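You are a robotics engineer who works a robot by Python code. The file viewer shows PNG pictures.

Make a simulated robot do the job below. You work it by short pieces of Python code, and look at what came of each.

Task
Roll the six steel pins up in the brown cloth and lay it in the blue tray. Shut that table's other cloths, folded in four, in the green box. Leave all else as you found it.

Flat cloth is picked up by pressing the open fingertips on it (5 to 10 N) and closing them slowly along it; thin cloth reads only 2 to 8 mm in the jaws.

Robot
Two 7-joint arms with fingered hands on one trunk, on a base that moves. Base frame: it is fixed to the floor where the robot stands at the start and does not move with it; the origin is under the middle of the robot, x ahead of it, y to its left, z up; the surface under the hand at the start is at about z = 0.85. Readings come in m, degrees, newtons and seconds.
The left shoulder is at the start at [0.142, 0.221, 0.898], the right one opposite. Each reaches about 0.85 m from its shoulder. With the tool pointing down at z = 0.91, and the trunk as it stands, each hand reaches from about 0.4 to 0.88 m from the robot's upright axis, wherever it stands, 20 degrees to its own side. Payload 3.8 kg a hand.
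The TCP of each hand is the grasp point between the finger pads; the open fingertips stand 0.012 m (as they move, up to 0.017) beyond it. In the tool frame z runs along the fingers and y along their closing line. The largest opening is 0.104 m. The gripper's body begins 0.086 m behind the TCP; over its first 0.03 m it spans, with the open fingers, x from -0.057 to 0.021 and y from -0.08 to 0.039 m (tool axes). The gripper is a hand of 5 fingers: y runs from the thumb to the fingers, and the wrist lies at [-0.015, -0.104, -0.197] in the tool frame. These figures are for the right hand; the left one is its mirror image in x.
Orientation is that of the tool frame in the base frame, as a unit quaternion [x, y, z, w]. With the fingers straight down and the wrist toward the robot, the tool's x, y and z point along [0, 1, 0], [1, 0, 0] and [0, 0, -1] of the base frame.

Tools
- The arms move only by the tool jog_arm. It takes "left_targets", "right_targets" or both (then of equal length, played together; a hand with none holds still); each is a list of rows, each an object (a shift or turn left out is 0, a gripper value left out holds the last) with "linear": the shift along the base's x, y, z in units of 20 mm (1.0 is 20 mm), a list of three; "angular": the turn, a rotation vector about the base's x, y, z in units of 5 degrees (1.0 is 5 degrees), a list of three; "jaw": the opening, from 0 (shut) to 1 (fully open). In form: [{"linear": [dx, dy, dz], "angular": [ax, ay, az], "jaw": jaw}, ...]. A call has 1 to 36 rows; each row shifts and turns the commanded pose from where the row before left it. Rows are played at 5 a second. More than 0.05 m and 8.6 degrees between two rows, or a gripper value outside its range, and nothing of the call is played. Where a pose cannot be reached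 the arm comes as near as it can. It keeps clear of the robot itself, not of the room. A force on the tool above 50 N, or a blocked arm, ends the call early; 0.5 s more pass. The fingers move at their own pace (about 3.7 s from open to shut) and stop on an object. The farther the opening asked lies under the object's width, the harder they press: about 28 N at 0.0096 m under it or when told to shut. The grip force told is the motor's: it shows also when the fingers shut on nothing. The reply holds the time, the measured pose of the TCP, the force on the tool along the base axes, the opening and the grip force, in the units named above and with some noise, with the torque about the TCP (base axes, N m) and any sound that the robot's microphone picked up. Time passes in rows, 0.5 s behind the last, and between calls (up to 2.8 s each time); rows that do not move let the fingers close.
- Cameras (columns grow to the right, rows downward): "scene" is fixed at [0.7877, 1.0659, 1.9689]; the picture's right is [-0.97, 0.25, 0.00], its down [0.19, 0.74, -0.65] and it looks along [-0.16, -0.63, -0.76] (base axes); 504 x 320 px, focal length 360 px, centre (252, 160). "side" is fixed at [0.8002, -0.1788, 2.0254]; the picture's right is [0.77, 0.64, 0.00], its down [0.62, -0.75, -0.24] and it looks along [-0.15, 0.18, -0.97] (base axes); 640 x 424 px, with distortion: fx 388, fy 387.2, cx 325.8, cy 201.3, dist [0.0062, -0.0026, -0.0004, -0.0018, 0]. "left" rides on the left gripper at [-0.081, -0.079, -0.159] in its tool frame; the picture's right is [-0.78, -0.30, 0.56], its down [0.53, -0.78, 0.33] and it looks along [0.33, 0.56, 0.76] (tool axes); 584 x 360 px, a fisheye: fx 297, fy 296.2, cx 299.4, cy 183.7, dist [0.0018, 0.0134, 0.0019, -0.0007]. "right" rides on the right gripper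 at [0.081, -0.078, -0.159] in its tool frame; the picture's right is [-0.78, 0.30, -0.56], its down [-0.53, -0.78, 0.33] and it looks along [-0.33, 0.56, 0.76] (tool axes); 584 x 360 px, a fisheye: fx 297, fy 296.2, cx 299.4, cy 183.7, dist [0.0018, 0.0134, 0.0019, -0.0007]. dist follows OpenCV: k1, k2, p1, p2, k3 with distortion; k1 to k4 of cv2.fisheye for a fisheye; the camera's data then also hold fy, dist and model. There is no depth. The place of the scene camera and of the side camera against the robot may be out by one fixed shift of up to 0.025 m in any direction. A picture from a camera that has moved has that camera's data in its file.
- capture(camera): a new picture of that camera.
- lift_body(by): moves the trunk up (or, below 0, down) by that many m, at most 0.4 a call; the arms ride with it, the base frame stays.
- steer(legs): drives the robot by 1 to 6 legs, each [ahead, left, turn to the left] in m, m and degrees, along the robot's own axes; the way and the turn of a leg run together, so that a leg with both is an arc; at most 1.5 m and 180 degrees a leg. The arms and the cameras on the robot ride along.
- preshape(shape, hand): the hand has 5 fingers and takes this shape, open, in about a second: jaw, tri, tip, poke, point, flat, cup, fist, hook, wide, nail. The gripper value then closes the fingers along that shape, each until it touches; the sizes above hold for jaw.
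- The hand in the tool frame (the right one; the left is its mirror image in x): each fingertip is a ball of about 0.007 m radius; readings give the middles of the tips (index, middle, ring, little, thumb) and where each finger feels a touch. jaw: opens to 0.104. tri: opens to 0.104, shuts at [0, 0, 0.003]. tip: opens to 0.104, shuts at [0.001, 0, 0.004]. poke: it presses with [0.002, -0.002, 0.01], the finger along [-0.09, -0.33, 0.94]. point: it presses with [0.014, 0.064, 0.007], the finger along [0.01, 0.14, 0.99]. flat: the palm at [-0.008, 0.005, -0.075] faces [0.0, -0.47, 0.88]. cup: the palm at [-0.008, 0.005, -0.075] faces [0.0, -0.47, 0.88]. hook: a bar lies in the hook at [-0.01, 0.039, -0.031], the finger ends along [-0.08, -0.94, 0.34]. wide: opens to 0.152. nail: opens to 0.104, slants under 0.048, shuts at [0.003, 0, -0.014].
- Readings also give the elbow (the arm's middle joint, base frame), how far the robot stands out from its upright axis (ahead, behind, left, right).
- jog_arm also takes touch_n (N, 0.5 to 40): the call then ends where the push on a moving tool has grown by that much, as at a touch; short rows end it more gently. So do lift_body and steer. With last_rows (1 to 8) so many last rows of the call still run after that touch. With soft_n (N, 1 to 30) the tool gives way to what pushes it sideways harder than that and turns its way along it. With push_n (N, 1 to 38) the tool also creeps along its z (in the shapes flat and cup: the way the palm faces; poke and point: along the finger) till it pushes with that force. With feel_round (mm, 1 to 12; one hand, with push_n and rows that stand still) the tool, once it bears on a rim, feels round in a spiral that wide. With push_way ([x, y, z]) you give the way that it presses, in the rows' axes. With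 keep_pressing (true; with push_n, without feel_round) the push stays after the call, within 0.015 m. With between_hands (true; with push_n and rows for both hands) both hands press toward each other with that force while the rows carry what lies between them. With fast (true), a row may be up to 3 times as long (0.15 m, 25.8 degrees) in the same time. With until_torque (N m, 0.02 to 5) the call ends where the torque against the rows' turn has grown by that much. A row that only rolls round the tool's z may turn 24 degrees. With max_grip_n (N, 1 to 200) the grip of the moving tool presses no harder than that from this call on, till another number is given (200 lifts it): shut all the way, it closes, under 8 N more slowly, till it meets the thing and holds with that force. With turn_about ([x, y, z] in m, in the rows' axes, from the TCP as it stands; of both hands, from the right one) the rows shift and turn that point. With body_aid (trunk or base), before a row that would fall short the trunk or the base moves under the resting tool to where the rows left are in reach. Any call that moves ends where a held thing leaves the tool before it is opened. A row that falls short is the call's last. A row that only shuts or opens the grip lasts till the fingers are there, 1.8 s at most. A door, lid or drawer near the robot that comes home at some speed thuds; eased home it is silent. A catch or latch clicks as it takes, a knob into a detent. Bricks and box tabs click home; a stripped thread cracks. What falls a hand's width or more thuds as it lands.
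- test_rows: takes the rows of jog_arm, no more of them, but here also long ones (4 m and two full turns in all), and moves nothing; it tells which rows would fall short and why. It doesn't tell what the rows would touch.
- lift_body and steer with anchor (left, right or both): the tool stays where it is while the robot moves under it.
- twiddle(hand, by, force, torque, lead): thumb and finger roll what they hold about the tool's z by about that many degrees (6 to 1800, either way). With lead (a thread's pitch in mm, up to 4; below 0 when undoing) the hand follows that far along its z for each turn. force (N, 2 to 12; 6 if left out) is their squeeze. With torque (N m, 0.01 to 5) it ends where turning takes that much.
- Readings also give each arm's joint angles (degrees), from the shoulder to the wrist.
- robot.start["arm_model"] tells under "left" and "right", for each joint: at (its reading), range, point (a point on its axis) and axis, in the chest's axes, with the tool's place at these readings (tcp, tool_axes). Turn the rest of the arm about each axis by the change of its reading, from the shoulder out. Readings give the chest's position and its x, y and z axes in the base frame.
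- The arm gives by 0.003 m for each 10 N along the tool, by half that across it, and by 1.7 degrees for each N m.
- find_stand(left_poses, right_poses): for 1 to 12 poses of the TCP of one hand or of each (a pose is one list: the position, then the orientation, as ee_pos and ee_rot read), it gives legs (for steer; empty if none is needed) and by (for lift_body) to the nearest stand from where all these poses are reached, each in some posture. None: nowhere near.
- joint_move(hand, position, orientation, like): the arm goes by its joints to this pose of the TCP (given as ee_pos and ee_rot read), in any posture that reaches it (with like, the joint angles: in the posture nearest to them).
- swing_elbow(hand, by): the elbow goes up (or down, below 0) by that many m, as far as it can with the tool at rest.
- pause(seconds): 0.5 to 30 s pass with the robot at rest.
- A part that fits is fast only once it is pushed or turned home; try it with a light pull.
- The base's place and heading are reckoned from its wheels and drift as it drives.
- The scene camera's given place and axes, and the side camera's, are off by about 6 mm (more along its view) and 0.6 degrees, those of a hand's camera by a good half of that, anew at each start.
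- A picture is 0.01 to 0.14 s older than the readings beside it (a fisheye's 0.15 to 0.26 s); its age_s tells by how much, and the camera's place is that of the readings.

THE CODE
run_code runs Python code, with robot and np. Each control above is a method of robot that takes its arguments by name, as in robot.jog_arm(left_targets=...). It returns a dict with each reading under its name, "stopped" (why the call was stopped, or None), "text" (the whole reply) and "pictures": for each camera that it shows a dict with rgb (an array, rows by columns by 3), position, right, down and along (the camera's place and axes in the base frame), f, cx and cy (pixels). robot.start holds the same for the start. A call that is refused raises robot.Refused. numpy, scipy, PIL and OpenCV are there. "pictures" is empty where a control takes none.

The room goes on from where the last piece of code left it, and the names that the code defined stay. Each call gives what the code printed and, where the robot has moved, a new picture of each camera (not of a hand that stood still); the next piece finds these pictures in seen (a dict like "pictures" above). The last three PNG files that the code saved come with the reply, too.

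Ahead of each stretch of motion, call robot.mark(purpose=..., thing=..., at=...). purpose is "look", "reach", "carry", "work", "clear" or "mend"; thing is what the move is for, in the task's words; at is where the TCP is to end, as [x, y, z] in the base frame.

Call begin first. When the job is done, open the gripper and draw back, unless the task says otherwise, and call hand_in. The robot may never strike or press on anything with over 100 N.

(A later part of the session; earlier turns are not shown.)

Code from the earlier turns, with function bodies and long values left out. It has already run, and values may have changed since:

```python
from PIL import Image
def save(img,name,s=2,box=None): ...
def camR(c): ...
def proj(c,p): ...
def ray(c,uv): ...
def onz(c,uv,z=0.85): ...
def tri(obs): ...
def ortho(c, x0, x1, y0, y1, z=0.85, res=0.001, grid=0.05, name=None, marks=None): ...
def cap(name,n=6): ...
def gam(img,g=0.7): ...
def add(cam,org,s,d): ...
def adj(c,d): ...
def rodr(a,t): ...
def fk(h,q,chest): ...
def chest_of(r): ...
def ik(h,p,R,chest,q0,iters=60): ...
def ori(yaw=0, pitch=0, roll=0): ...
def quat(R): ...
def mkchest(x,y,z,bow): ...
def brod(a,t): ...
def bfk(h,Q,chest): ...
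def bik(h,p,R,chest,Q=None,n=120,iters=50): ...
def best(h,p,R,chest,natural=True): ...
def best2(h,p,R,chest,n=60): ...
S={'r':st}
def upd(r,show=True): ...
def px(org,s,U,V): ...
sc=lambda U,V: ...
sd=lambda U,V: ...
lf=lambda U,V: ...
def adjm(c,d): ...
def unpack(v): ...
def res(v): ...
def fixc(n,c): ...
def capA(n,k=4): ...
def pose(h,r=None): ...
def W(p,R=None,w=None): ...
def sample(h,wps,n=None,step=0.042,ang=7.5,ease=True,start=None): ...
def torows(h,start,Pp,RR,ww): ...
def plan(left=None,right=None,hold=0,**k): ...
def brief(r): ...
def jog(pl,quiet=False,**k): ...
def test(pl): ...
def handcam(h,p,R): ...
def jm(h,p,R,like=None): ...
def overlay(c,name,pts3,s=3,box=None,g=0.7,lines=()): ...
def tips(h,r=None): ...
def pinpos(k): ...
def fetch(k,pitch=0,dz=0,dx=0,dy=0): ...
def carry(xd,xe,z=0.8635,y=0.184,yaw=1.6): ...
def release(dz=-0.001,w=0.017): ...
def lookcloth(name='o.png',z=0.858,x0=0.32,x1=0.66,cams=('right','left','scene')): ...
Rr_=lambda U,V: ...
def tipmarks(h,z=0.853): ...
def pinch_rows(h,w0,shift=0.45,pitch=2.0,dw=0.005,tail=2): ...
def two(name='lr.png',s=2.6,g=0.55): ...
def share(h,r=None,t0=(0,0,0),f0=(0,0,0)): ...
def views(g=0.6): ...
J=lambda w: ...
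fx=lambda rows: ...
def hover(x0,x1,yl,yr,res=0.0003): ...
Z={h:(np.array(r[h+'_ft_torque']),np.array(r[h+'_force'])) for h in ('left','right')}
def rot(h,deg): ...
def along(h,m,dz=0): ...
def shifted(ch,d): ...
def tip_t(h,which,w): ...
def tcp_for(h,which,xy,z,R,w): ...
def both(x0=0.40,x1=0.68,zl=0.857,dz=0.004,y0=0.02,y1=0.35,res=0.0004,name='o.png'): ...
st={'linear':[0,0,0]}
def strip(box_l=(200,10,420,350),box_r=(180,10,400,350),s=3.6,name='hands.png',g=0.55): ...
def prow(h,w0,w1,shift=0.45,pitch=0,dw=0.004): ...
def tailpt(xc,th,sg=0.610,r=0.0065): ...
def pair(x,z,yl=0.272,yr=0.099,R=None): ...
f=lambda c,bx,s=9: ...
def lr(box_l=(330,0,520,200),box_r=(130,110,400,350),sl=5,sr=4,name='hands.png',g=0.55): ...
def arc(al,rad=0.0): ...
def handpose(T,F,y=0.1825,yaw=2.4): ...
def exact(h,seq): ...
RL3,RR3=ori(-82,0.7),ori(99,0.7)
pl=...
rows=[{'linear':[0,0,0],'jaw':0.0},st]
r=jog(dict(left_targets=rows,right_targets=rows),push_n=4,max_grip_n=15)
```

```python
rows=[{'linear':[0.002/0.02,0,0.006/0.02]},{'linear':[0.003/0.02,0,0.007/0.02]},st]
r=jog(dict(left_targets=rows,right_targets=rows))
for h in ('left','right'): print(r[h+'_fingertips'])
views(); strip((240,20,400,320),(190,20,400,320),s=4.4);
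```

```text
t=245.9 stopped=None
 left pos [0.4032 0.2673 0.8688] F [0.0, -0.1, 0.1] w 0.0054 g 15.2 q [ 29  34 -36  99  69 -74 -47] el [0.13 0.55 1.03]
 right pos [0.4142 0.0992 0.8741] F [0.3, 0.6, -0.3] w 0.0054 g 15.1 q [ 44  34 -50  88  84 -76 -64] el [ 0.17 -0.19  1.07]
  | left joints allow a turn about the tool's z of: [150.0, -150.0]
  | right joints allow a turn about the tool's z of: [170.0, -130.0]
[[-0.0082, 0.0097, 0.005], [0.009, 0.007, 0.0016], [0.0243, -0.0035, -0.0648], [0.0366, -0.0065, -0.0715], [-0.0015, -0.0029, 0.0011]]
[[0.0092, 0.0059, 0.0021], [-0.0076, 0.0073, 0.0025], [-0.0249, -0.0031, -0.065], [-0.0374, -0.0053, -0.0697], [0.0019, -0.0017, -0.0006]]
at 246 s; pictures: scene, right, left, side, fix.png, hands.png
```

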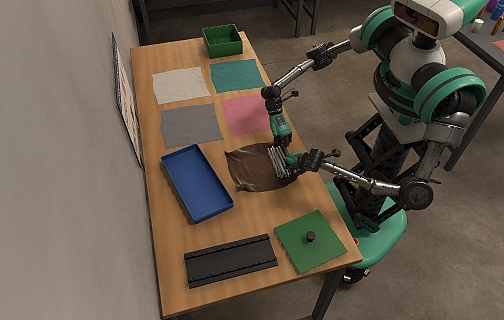

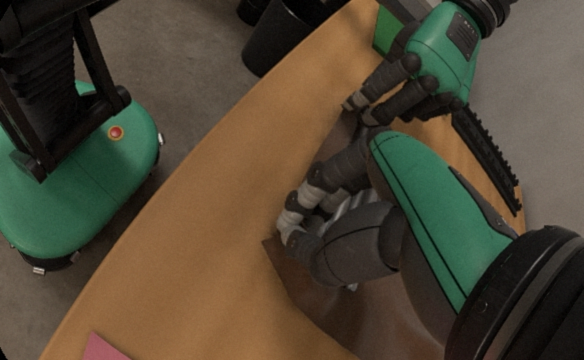

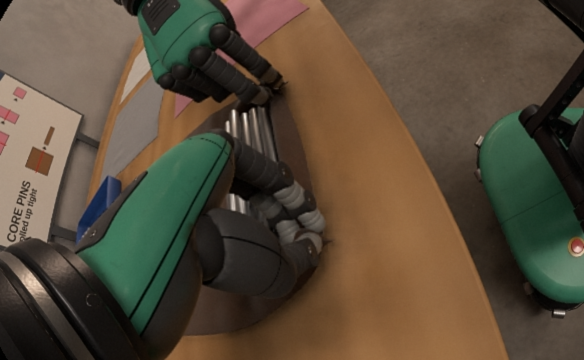

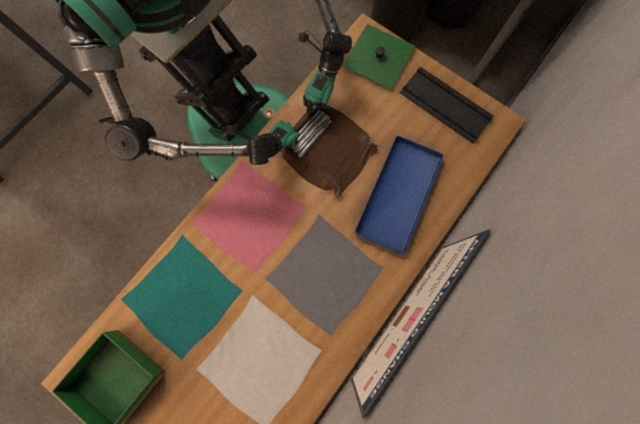

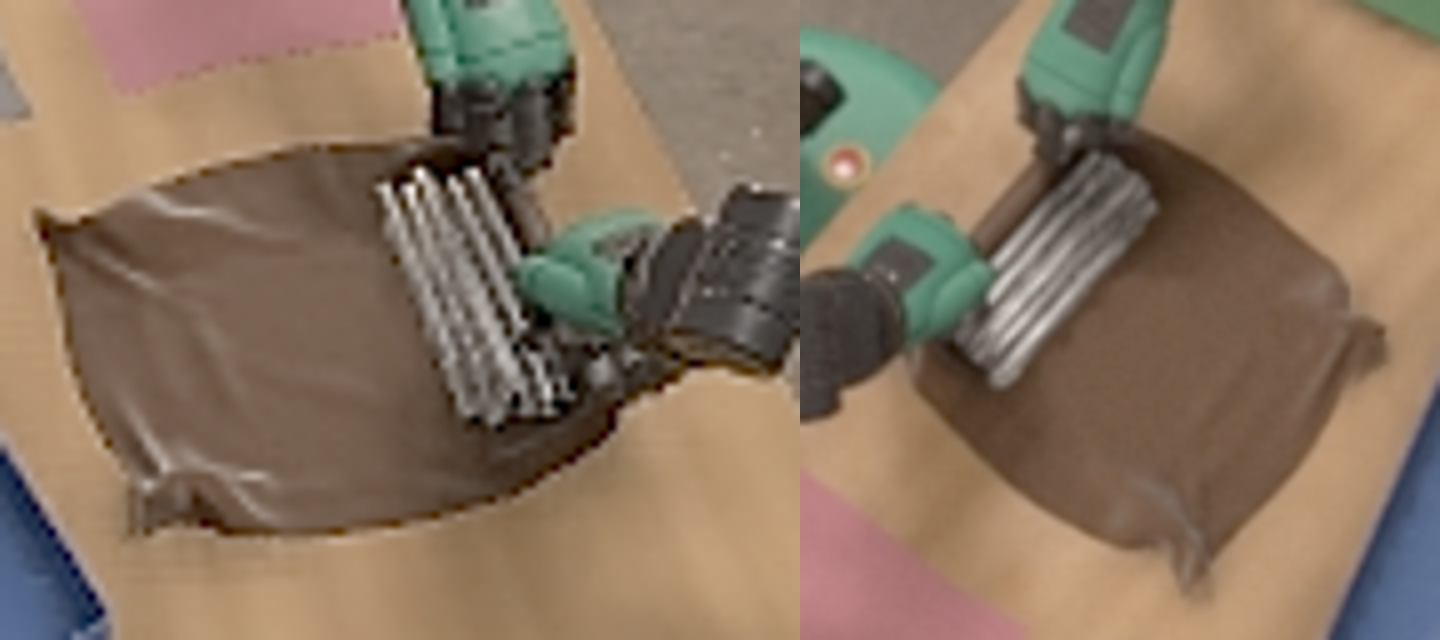

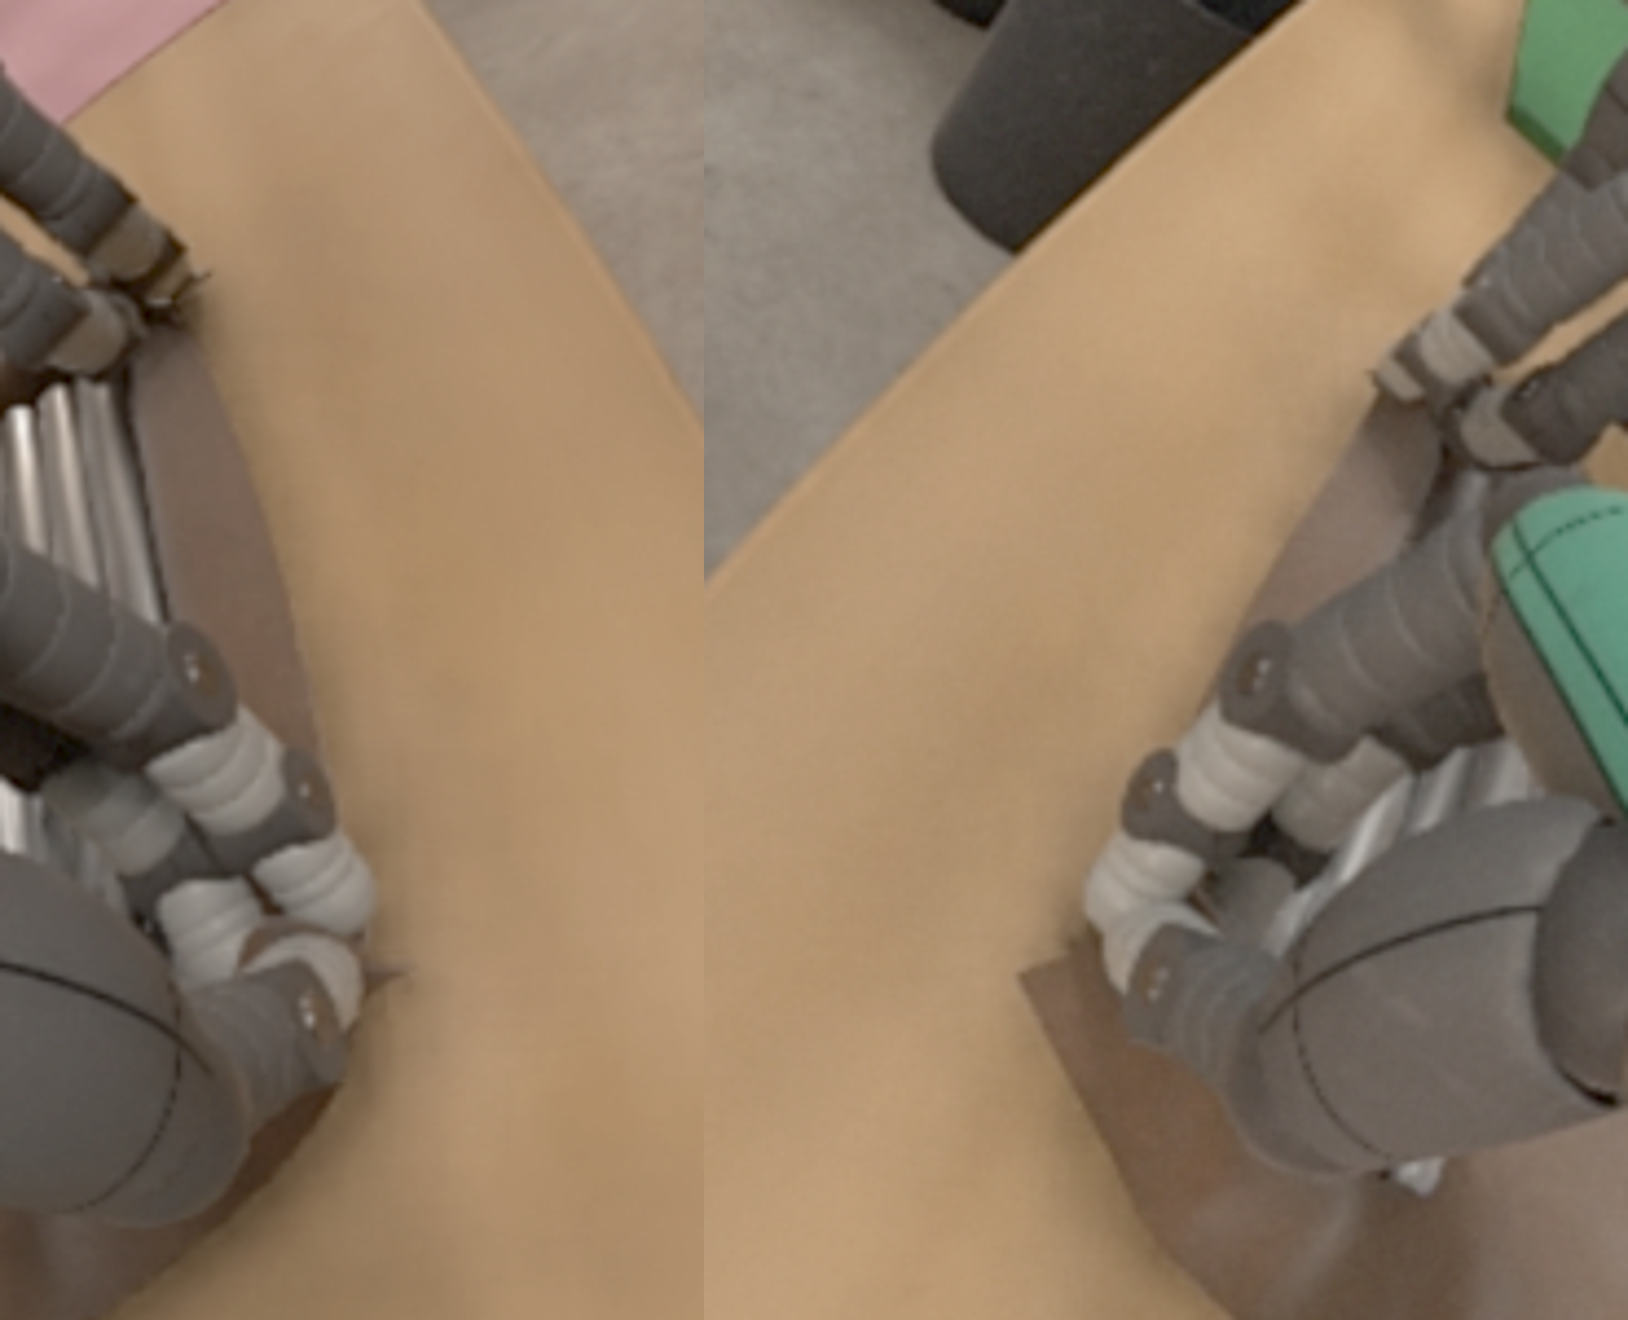

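```python
rows=[{'linear':[0.004/0.02,0,0.005/0.02]},{'linear':[0.003/0.02,0,0.004/0.02]},st,st]
r=jog(dict(left_targets=rows,right_targets=rows))
for h in ('left','right'): print(r[h+'_fingertips'],Z[h][1])
views(); strip((240,20,400,320),(190,20,400,320),s=4.4);
```

```text
t=246.9 stopped=None
 left pos [0.4101 0.2676 0.8774] F [-0.2, -0.2, 0.0] w 0.0040 g 14.5 q [ 30  33 -36  99  69 -75 -47] el [0.13 0.55 1.03]
 right pos [0.4213 0.0994 0.8834] F [0.3, 0.5, -0.6] w 0.0054 g 14.6 q [ 45  34 -50  87  85 -78 -64] el [ 0.18 -0.18  1.07]
  | left_mean force: [0.0, -0.28, 0.09]
  | right_mean force: [0.12, 0.48, -0.61]
  | left joints allow a turn about the tool's z of: [150.0, -150.0]
  | right joints allow a turn about the tool's z of: [170.0, -120.0]
[[-0.0088, 0.0091, 0.004], [0.0094, 0.0062, 0.0029], [0.0243, -0.0035, -0.0648], [0.0366, -0.0065, -0.0715], [-0.0015, -0.0029, 0.0011]] [ 0.1 -0.1  0.8]
[[0.0093, 0.0067, 0.0026], [-0.0076, 0.0073, 0.0025], [-0.0249, -0.0031, -0.065], [-0.0374, -0.0053, -0.0697], [0.0019, -0.0017, -0.0006]] [ 0.4  0.2 -0.4]
at 247 s; pictures: scene, right, left, side, fix.png, hands.png
```

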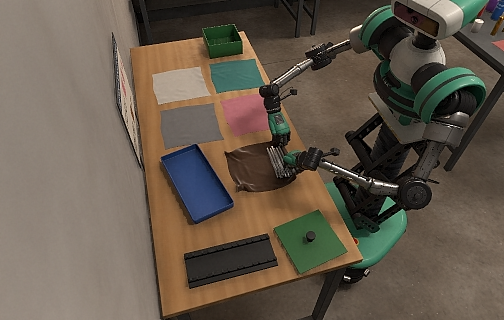

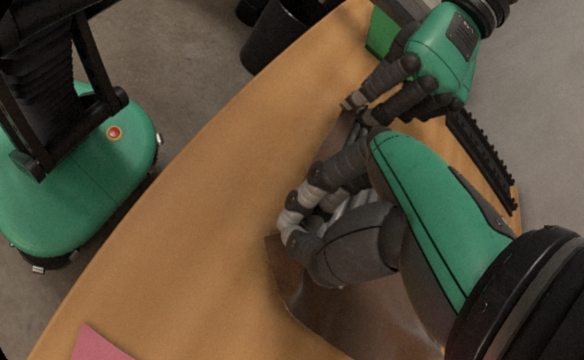

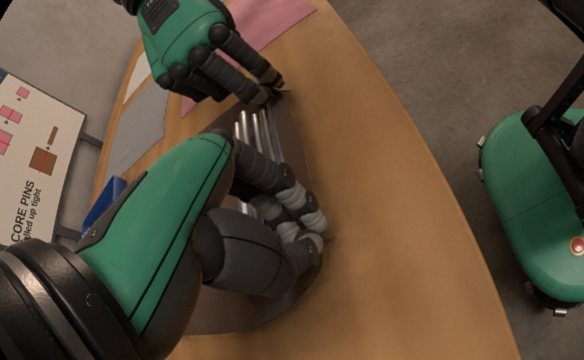

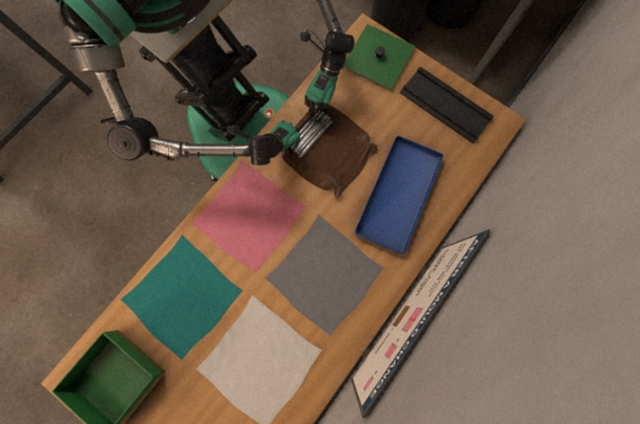

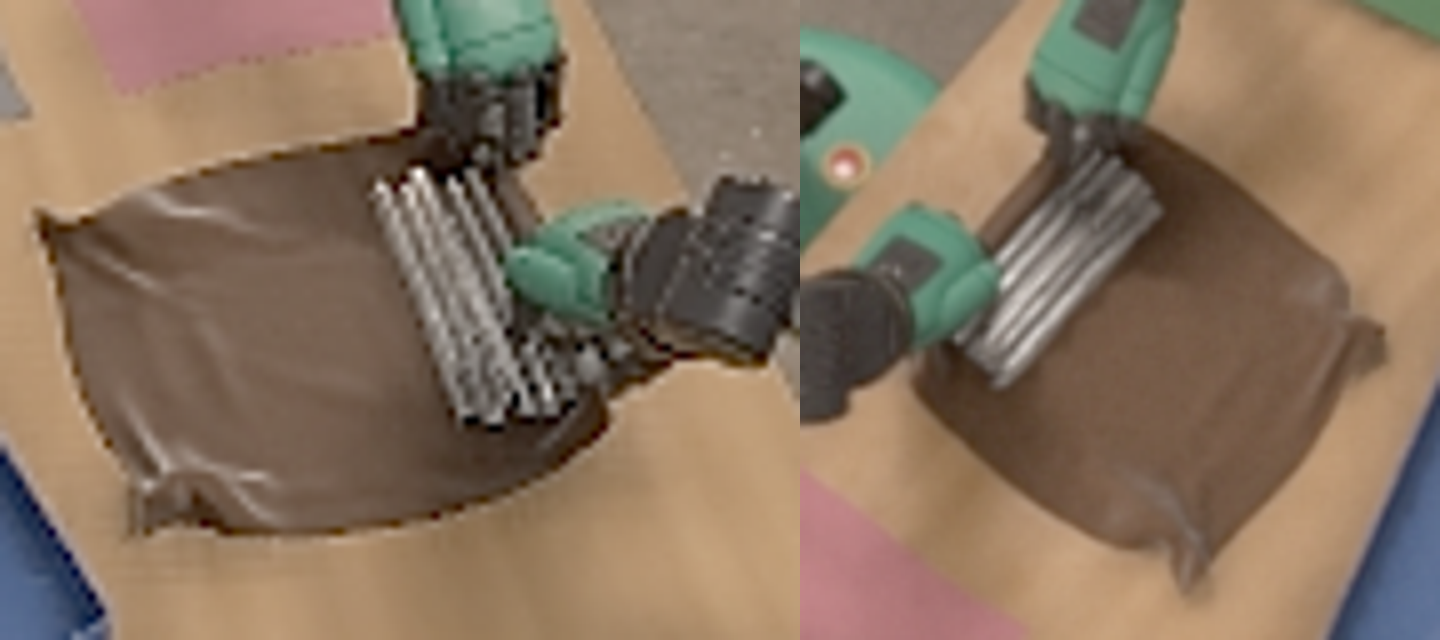

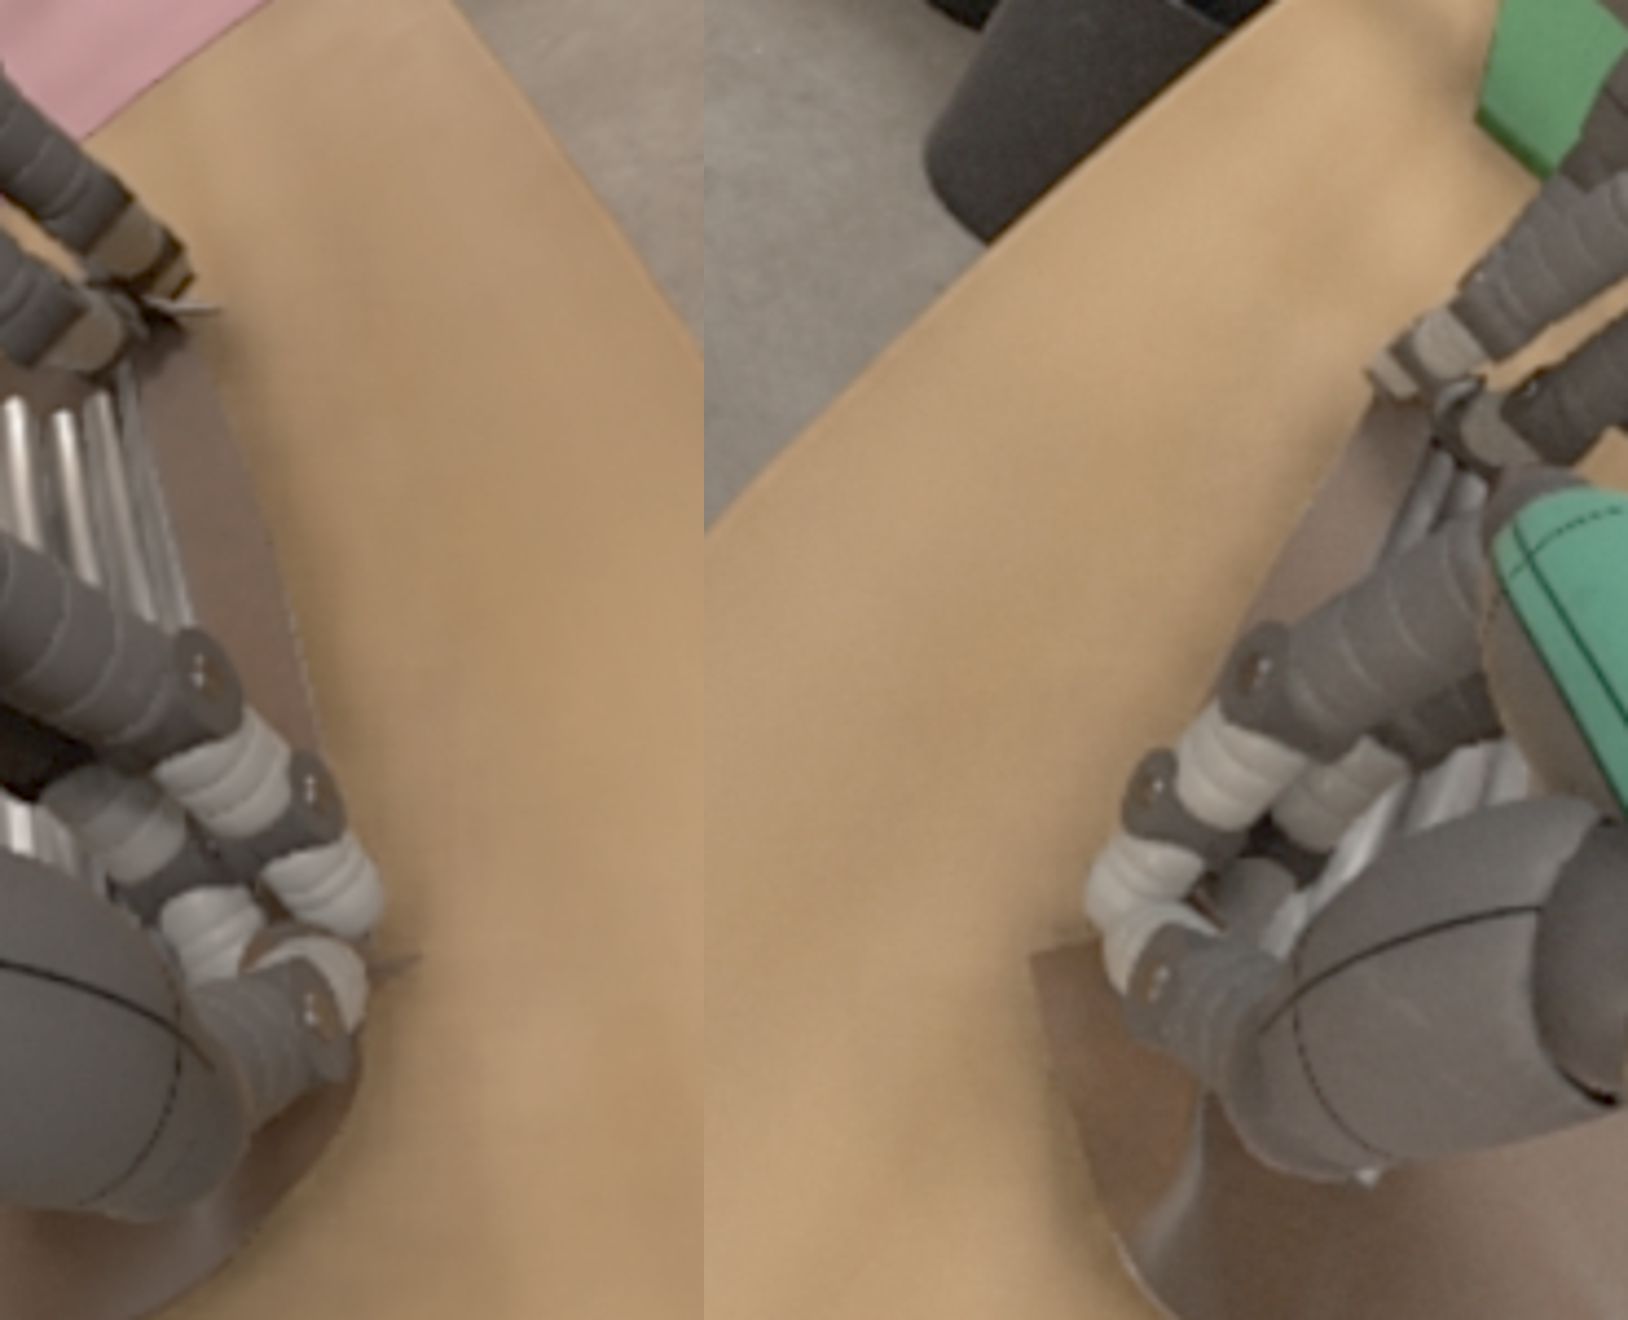

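```python
rows=[{'linear':[0.010/0.02,0,0.028/0.02]},{'linear':[0.014/0.02,0,0.004/0.02]},st,st]
r=jog(dict(left_targets=rows,right_targets=rows))
views(); strip((200,20,400,330),(190,20,400,330),s=4.1); both(zl=0.857,x0=0.38,x1=0.56);
```

```text
t=248.4 stopped=None
 left pos [0.4334 0.2677 0.9094] F [0.0, 0.3, 0.1] w 0.0040 g 15.0 q [ 36  31 -36  96  71 -79 -46] el [0.16 0.54 1.04]
 right pos [0.4452 0.0993 0.9154] F [0.2, 0.5, -0.2] w 0.0053 g 15.1 q [ 50  31 -49  83  86 -81 -64] el [ 0.2  -0.17  1.08]
  | left_mean force: [0.36, -0.01, -0.05]
  | right_mean force: [0.37, 0.45, -0.55]
  | left joints allow a turn about the tool's z of: [140.0, -140.0]
  | right joints allow a turn about the tool's z of: [150.0, -120.0]
at 250 s; pictures: scene, right, left, side, fix.png, hands.png, o.png
```

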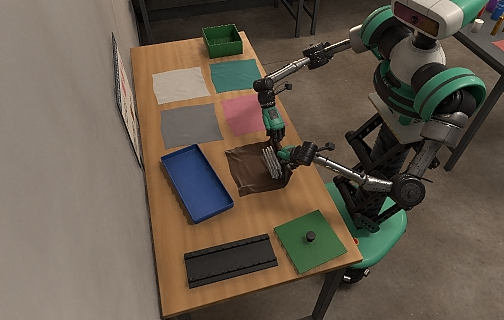

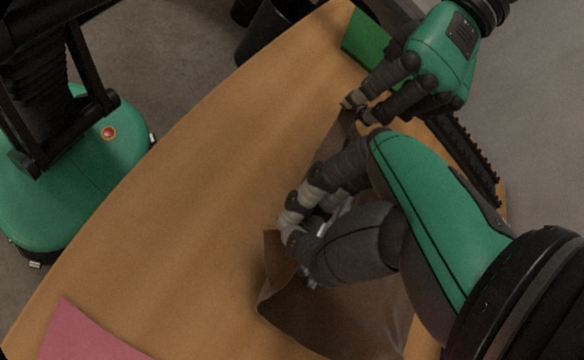

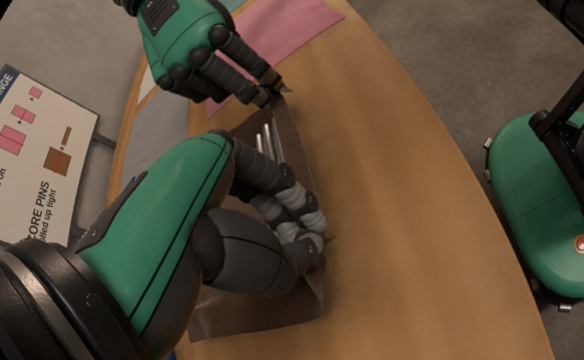

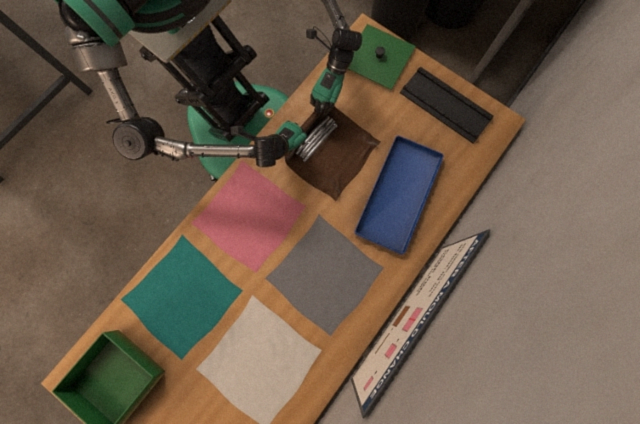

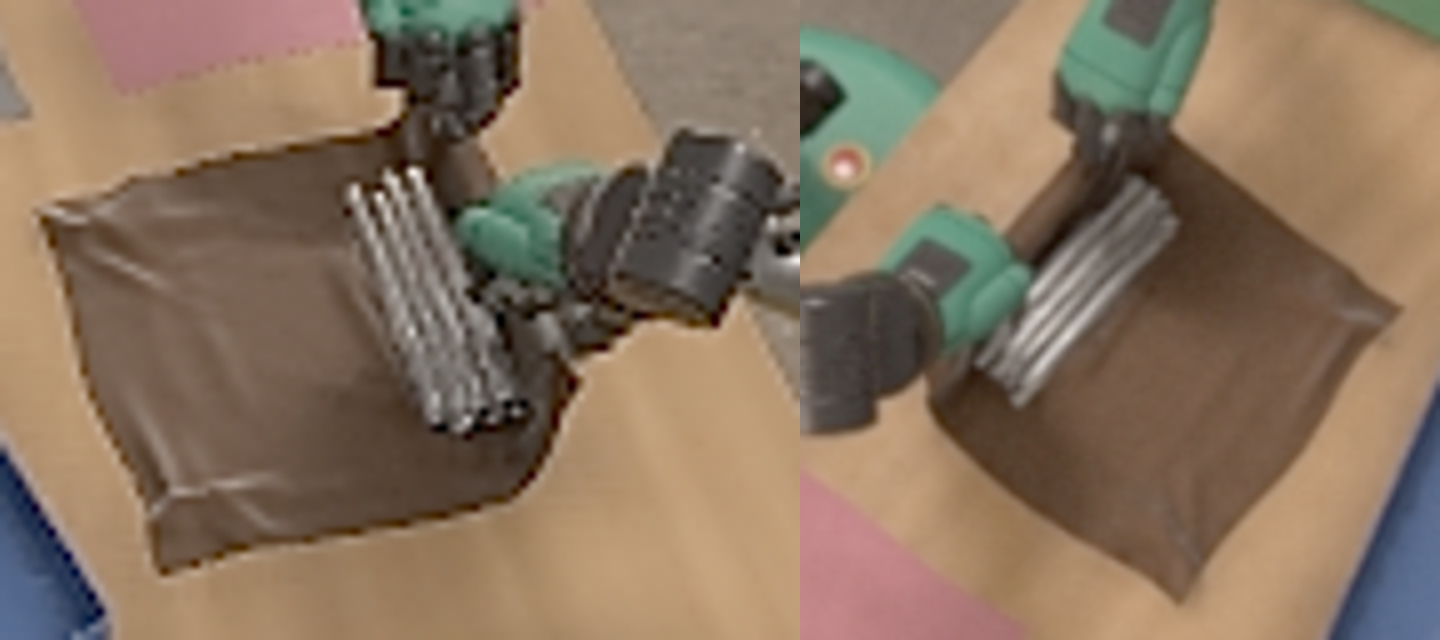

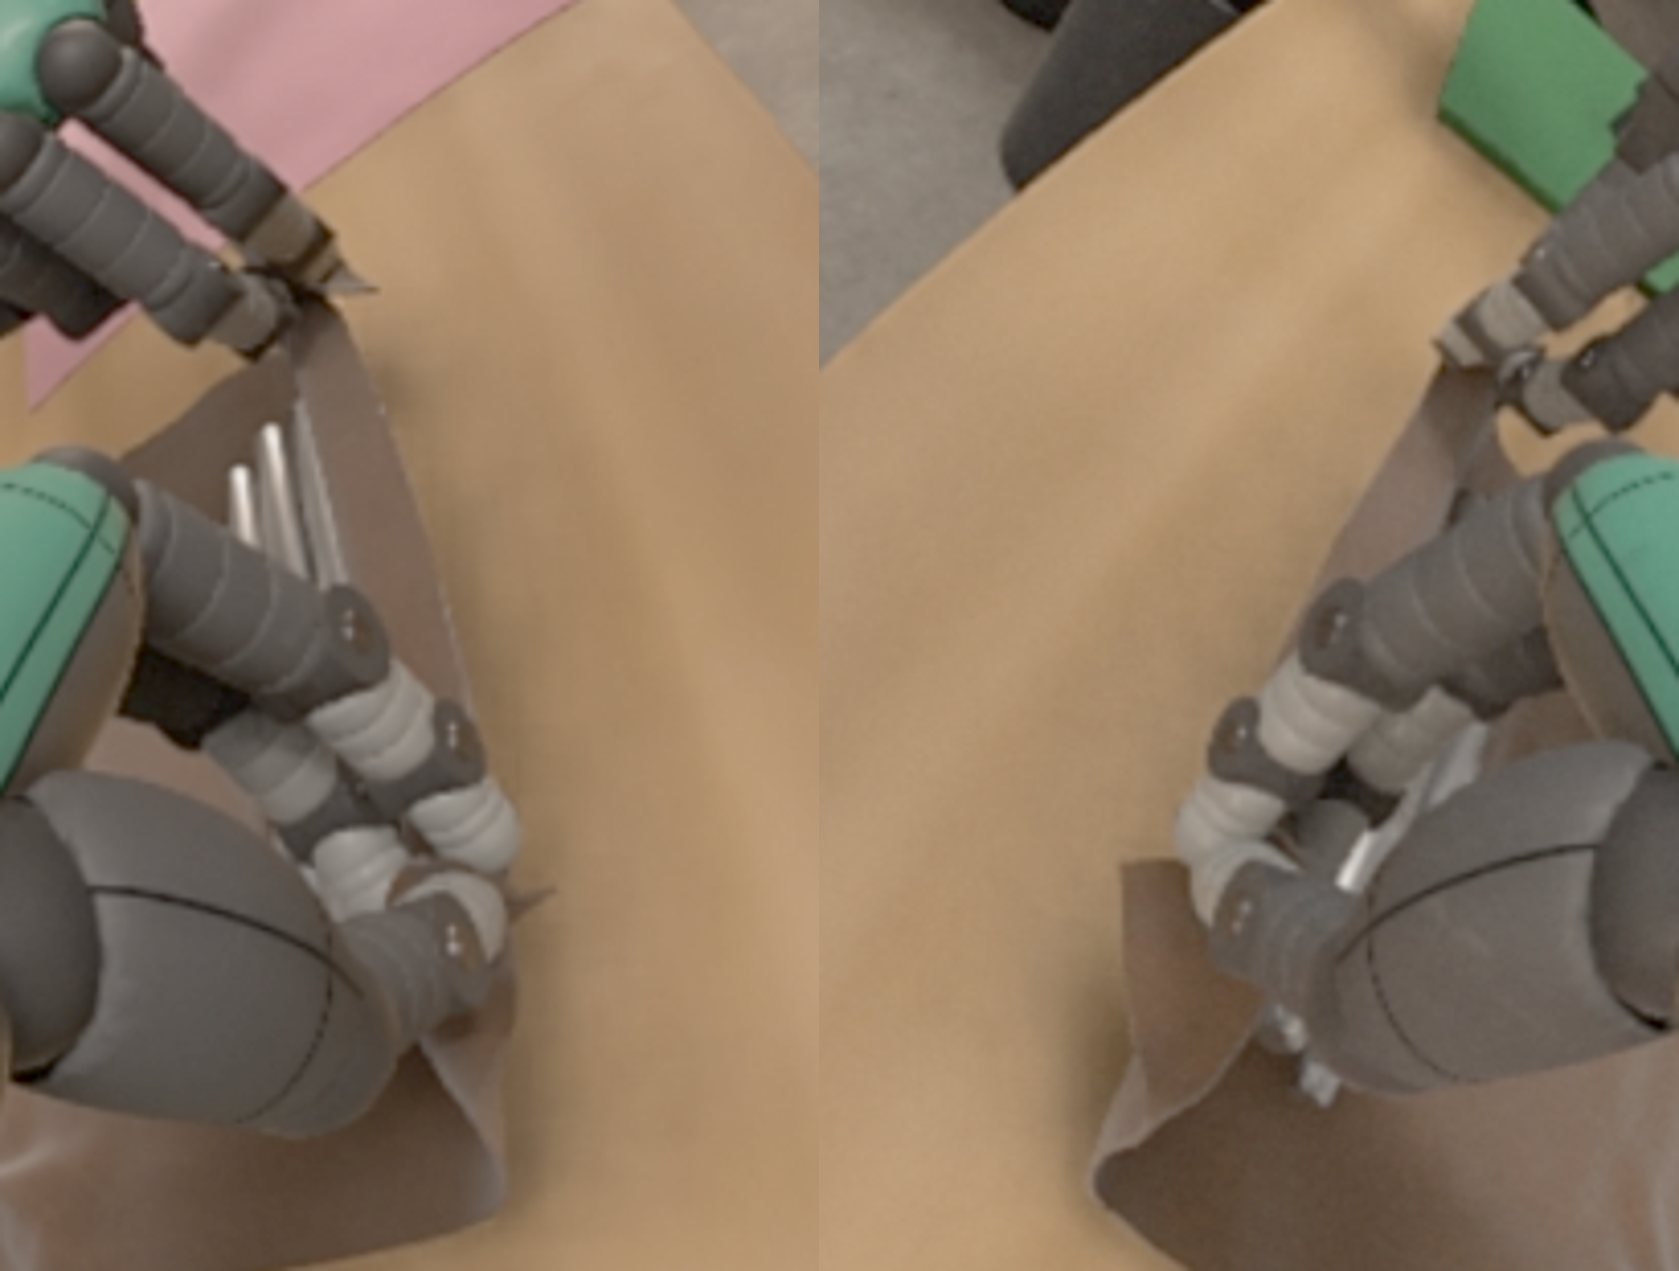

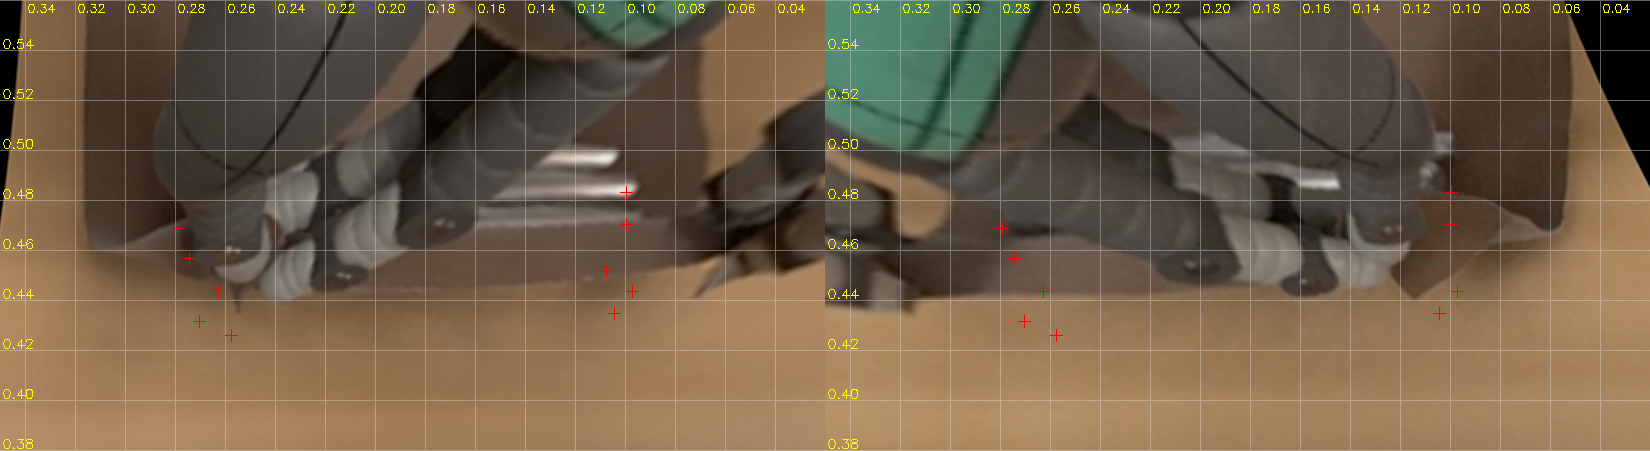

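```python
cn=capA('scene',12); cs_=capA('side',12); cl=capA('left',6)
f=lambda c,bx,s: np.array(Image.fromarray(gam(c['rgb'],0.6)).crop(bx).resize((int((bx[2]-bx[0])*s),int((bx[3]-bx[1])*s)),Image.BICUBIC))
Image.fromarray(np.hstack([f(cn,(255,138,300,188),16),f(cl,(225,95,305,175),10)])).save('fix.png')
a=ortho(cs_,0.40,0.70,0.02,0.35,z=0.858,res=0.0004,grid=0.02); b=ortho(cn,0.40,0.70,0.02,0.35,z=0.858,res=0.0004,grid=0.02)
Image.fromarray(gam(np.hstack([a,b]))).save('o.png')
```

```text
at 250 s; pictures: fix.png, o.png
```

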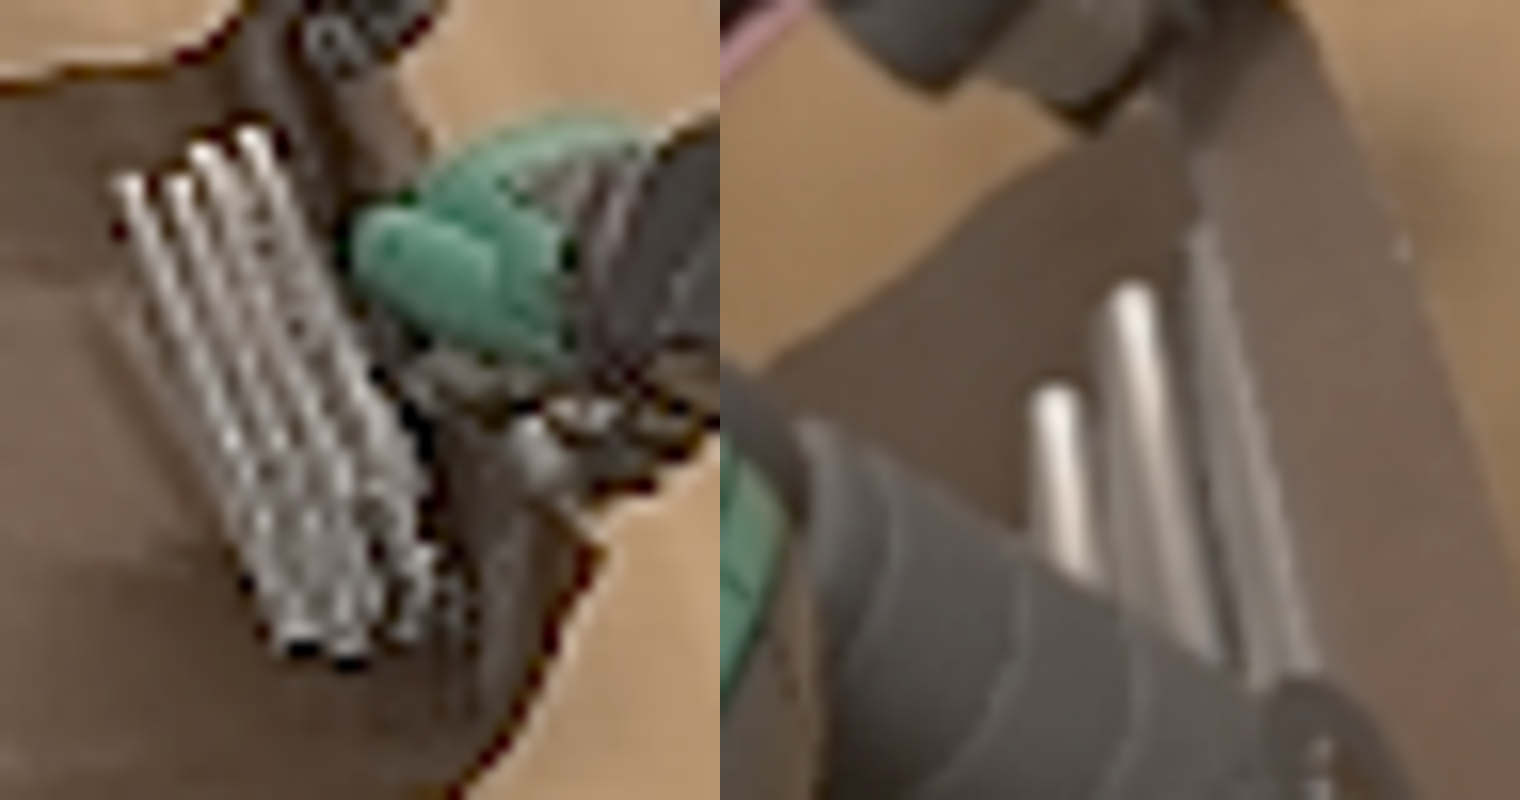

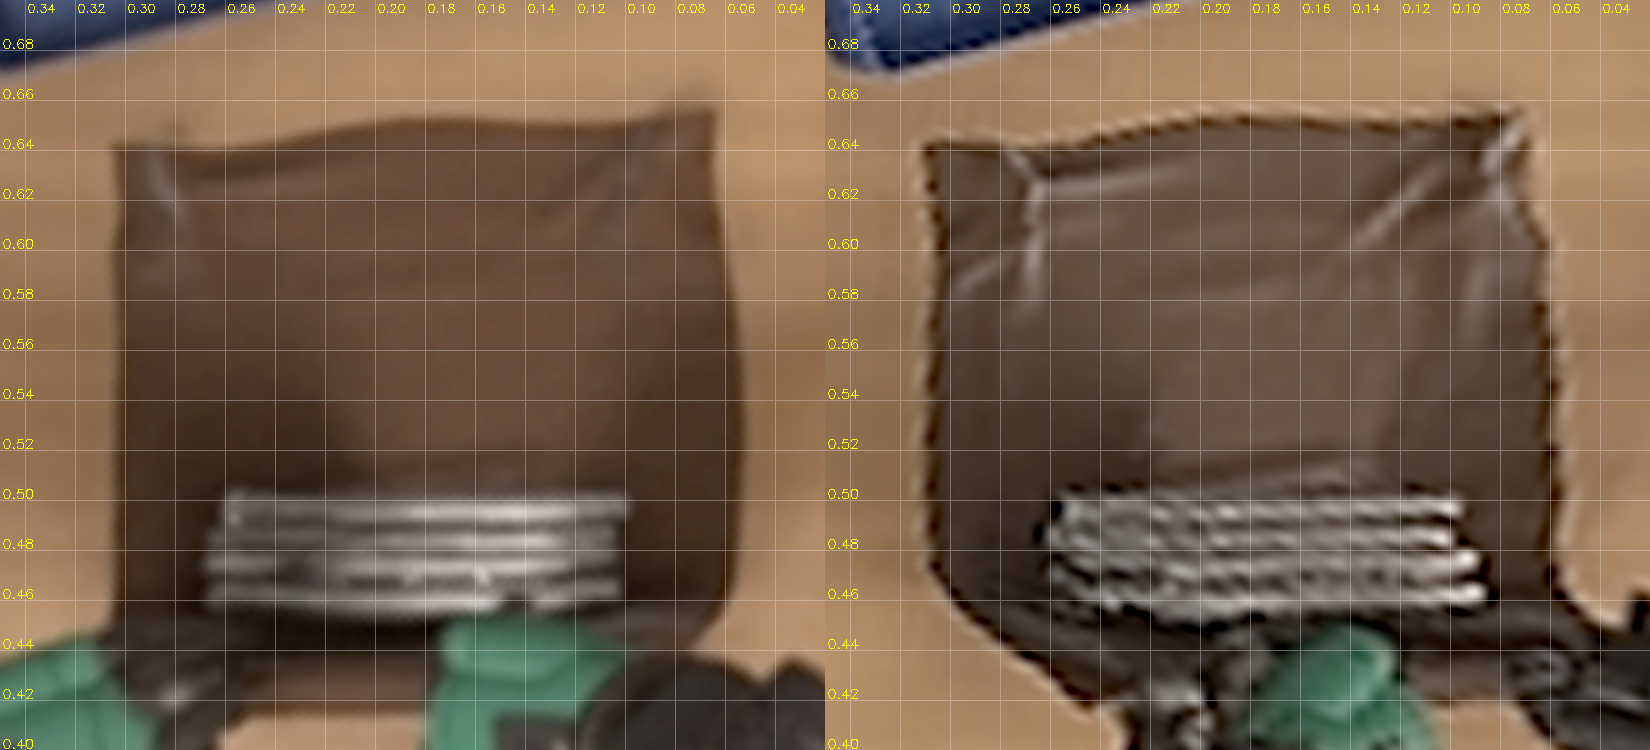

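```python
def rollY(R,deg): return rodr([0,1,0],np.radians(deg))@R
wl=[W([0.452,0.268,0.9095],rollY(ori(-85),3)),W([0.475,0.269,0.903],rollY(ori(-87),10)),W([0.488,0.269,0.892],rollY(ori(-88),16)),W([0.4925,0.269,0.885],rollY(ori(-88),18))]
wr=[W([0.459,0.099,0.915],rollY(ori(96),3)),W([0.481,0.098,0.908],rollY(ori(94),10)),W([0.494,0.098,0.897],rollY(ori(92),16)),W([0.4985,0.098,0.890],rollY(ori(92),18))]
pl=plan(left=wl,right=wr,step=0.015,ang=4); test(pl)
r=jog(pl)
views(); strip((200,20,450,330),(140,20,400,330),s=3.3); 
```

```text
every row is in reach
left fingertips at the last pose, as now bent (base frame): [[0.484, 0.259, 0.884], [0.501, 0.262, 0.879], [0.537, 0.273, 0.939], [0.55, 0.276, 0.941], [0.492, 0.272, 0.884]]
right fingertips at the last pose, as now bent (base frame): [[0.489, 0.104, 0.89], [0.505, 0.106, 0.885], [0.543, 0.095, 0.944], [0.555, 0.094, 0.945], [0.497, 0.096, 0.891]]
t=251.7 stopped=None
 left pos [0.4934 0.2684 0.8854] F [-0.2, 0.0, 0.5] w 0.0040 g 14.5 q [ 58  13 -40  44  78 -92 -66] el [0.25 0.45 1.1 ]
 right pos [0.4992 0.0982 0.8899] F [0.4, 0.3, 0.0] w 0.0054 g 14.9 q [ 65  11 -50  34  88 -91 -72] el [ 0.26 -0.07  1.13]
  | left joints allow a turn about the tool's z of: [10.0, -180.0]
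  | right joints allow a turn about the tool's z of: [180.0, 0.0]
at 252 s; pictures: scene, right, left, side, fix.png, hands.png
```

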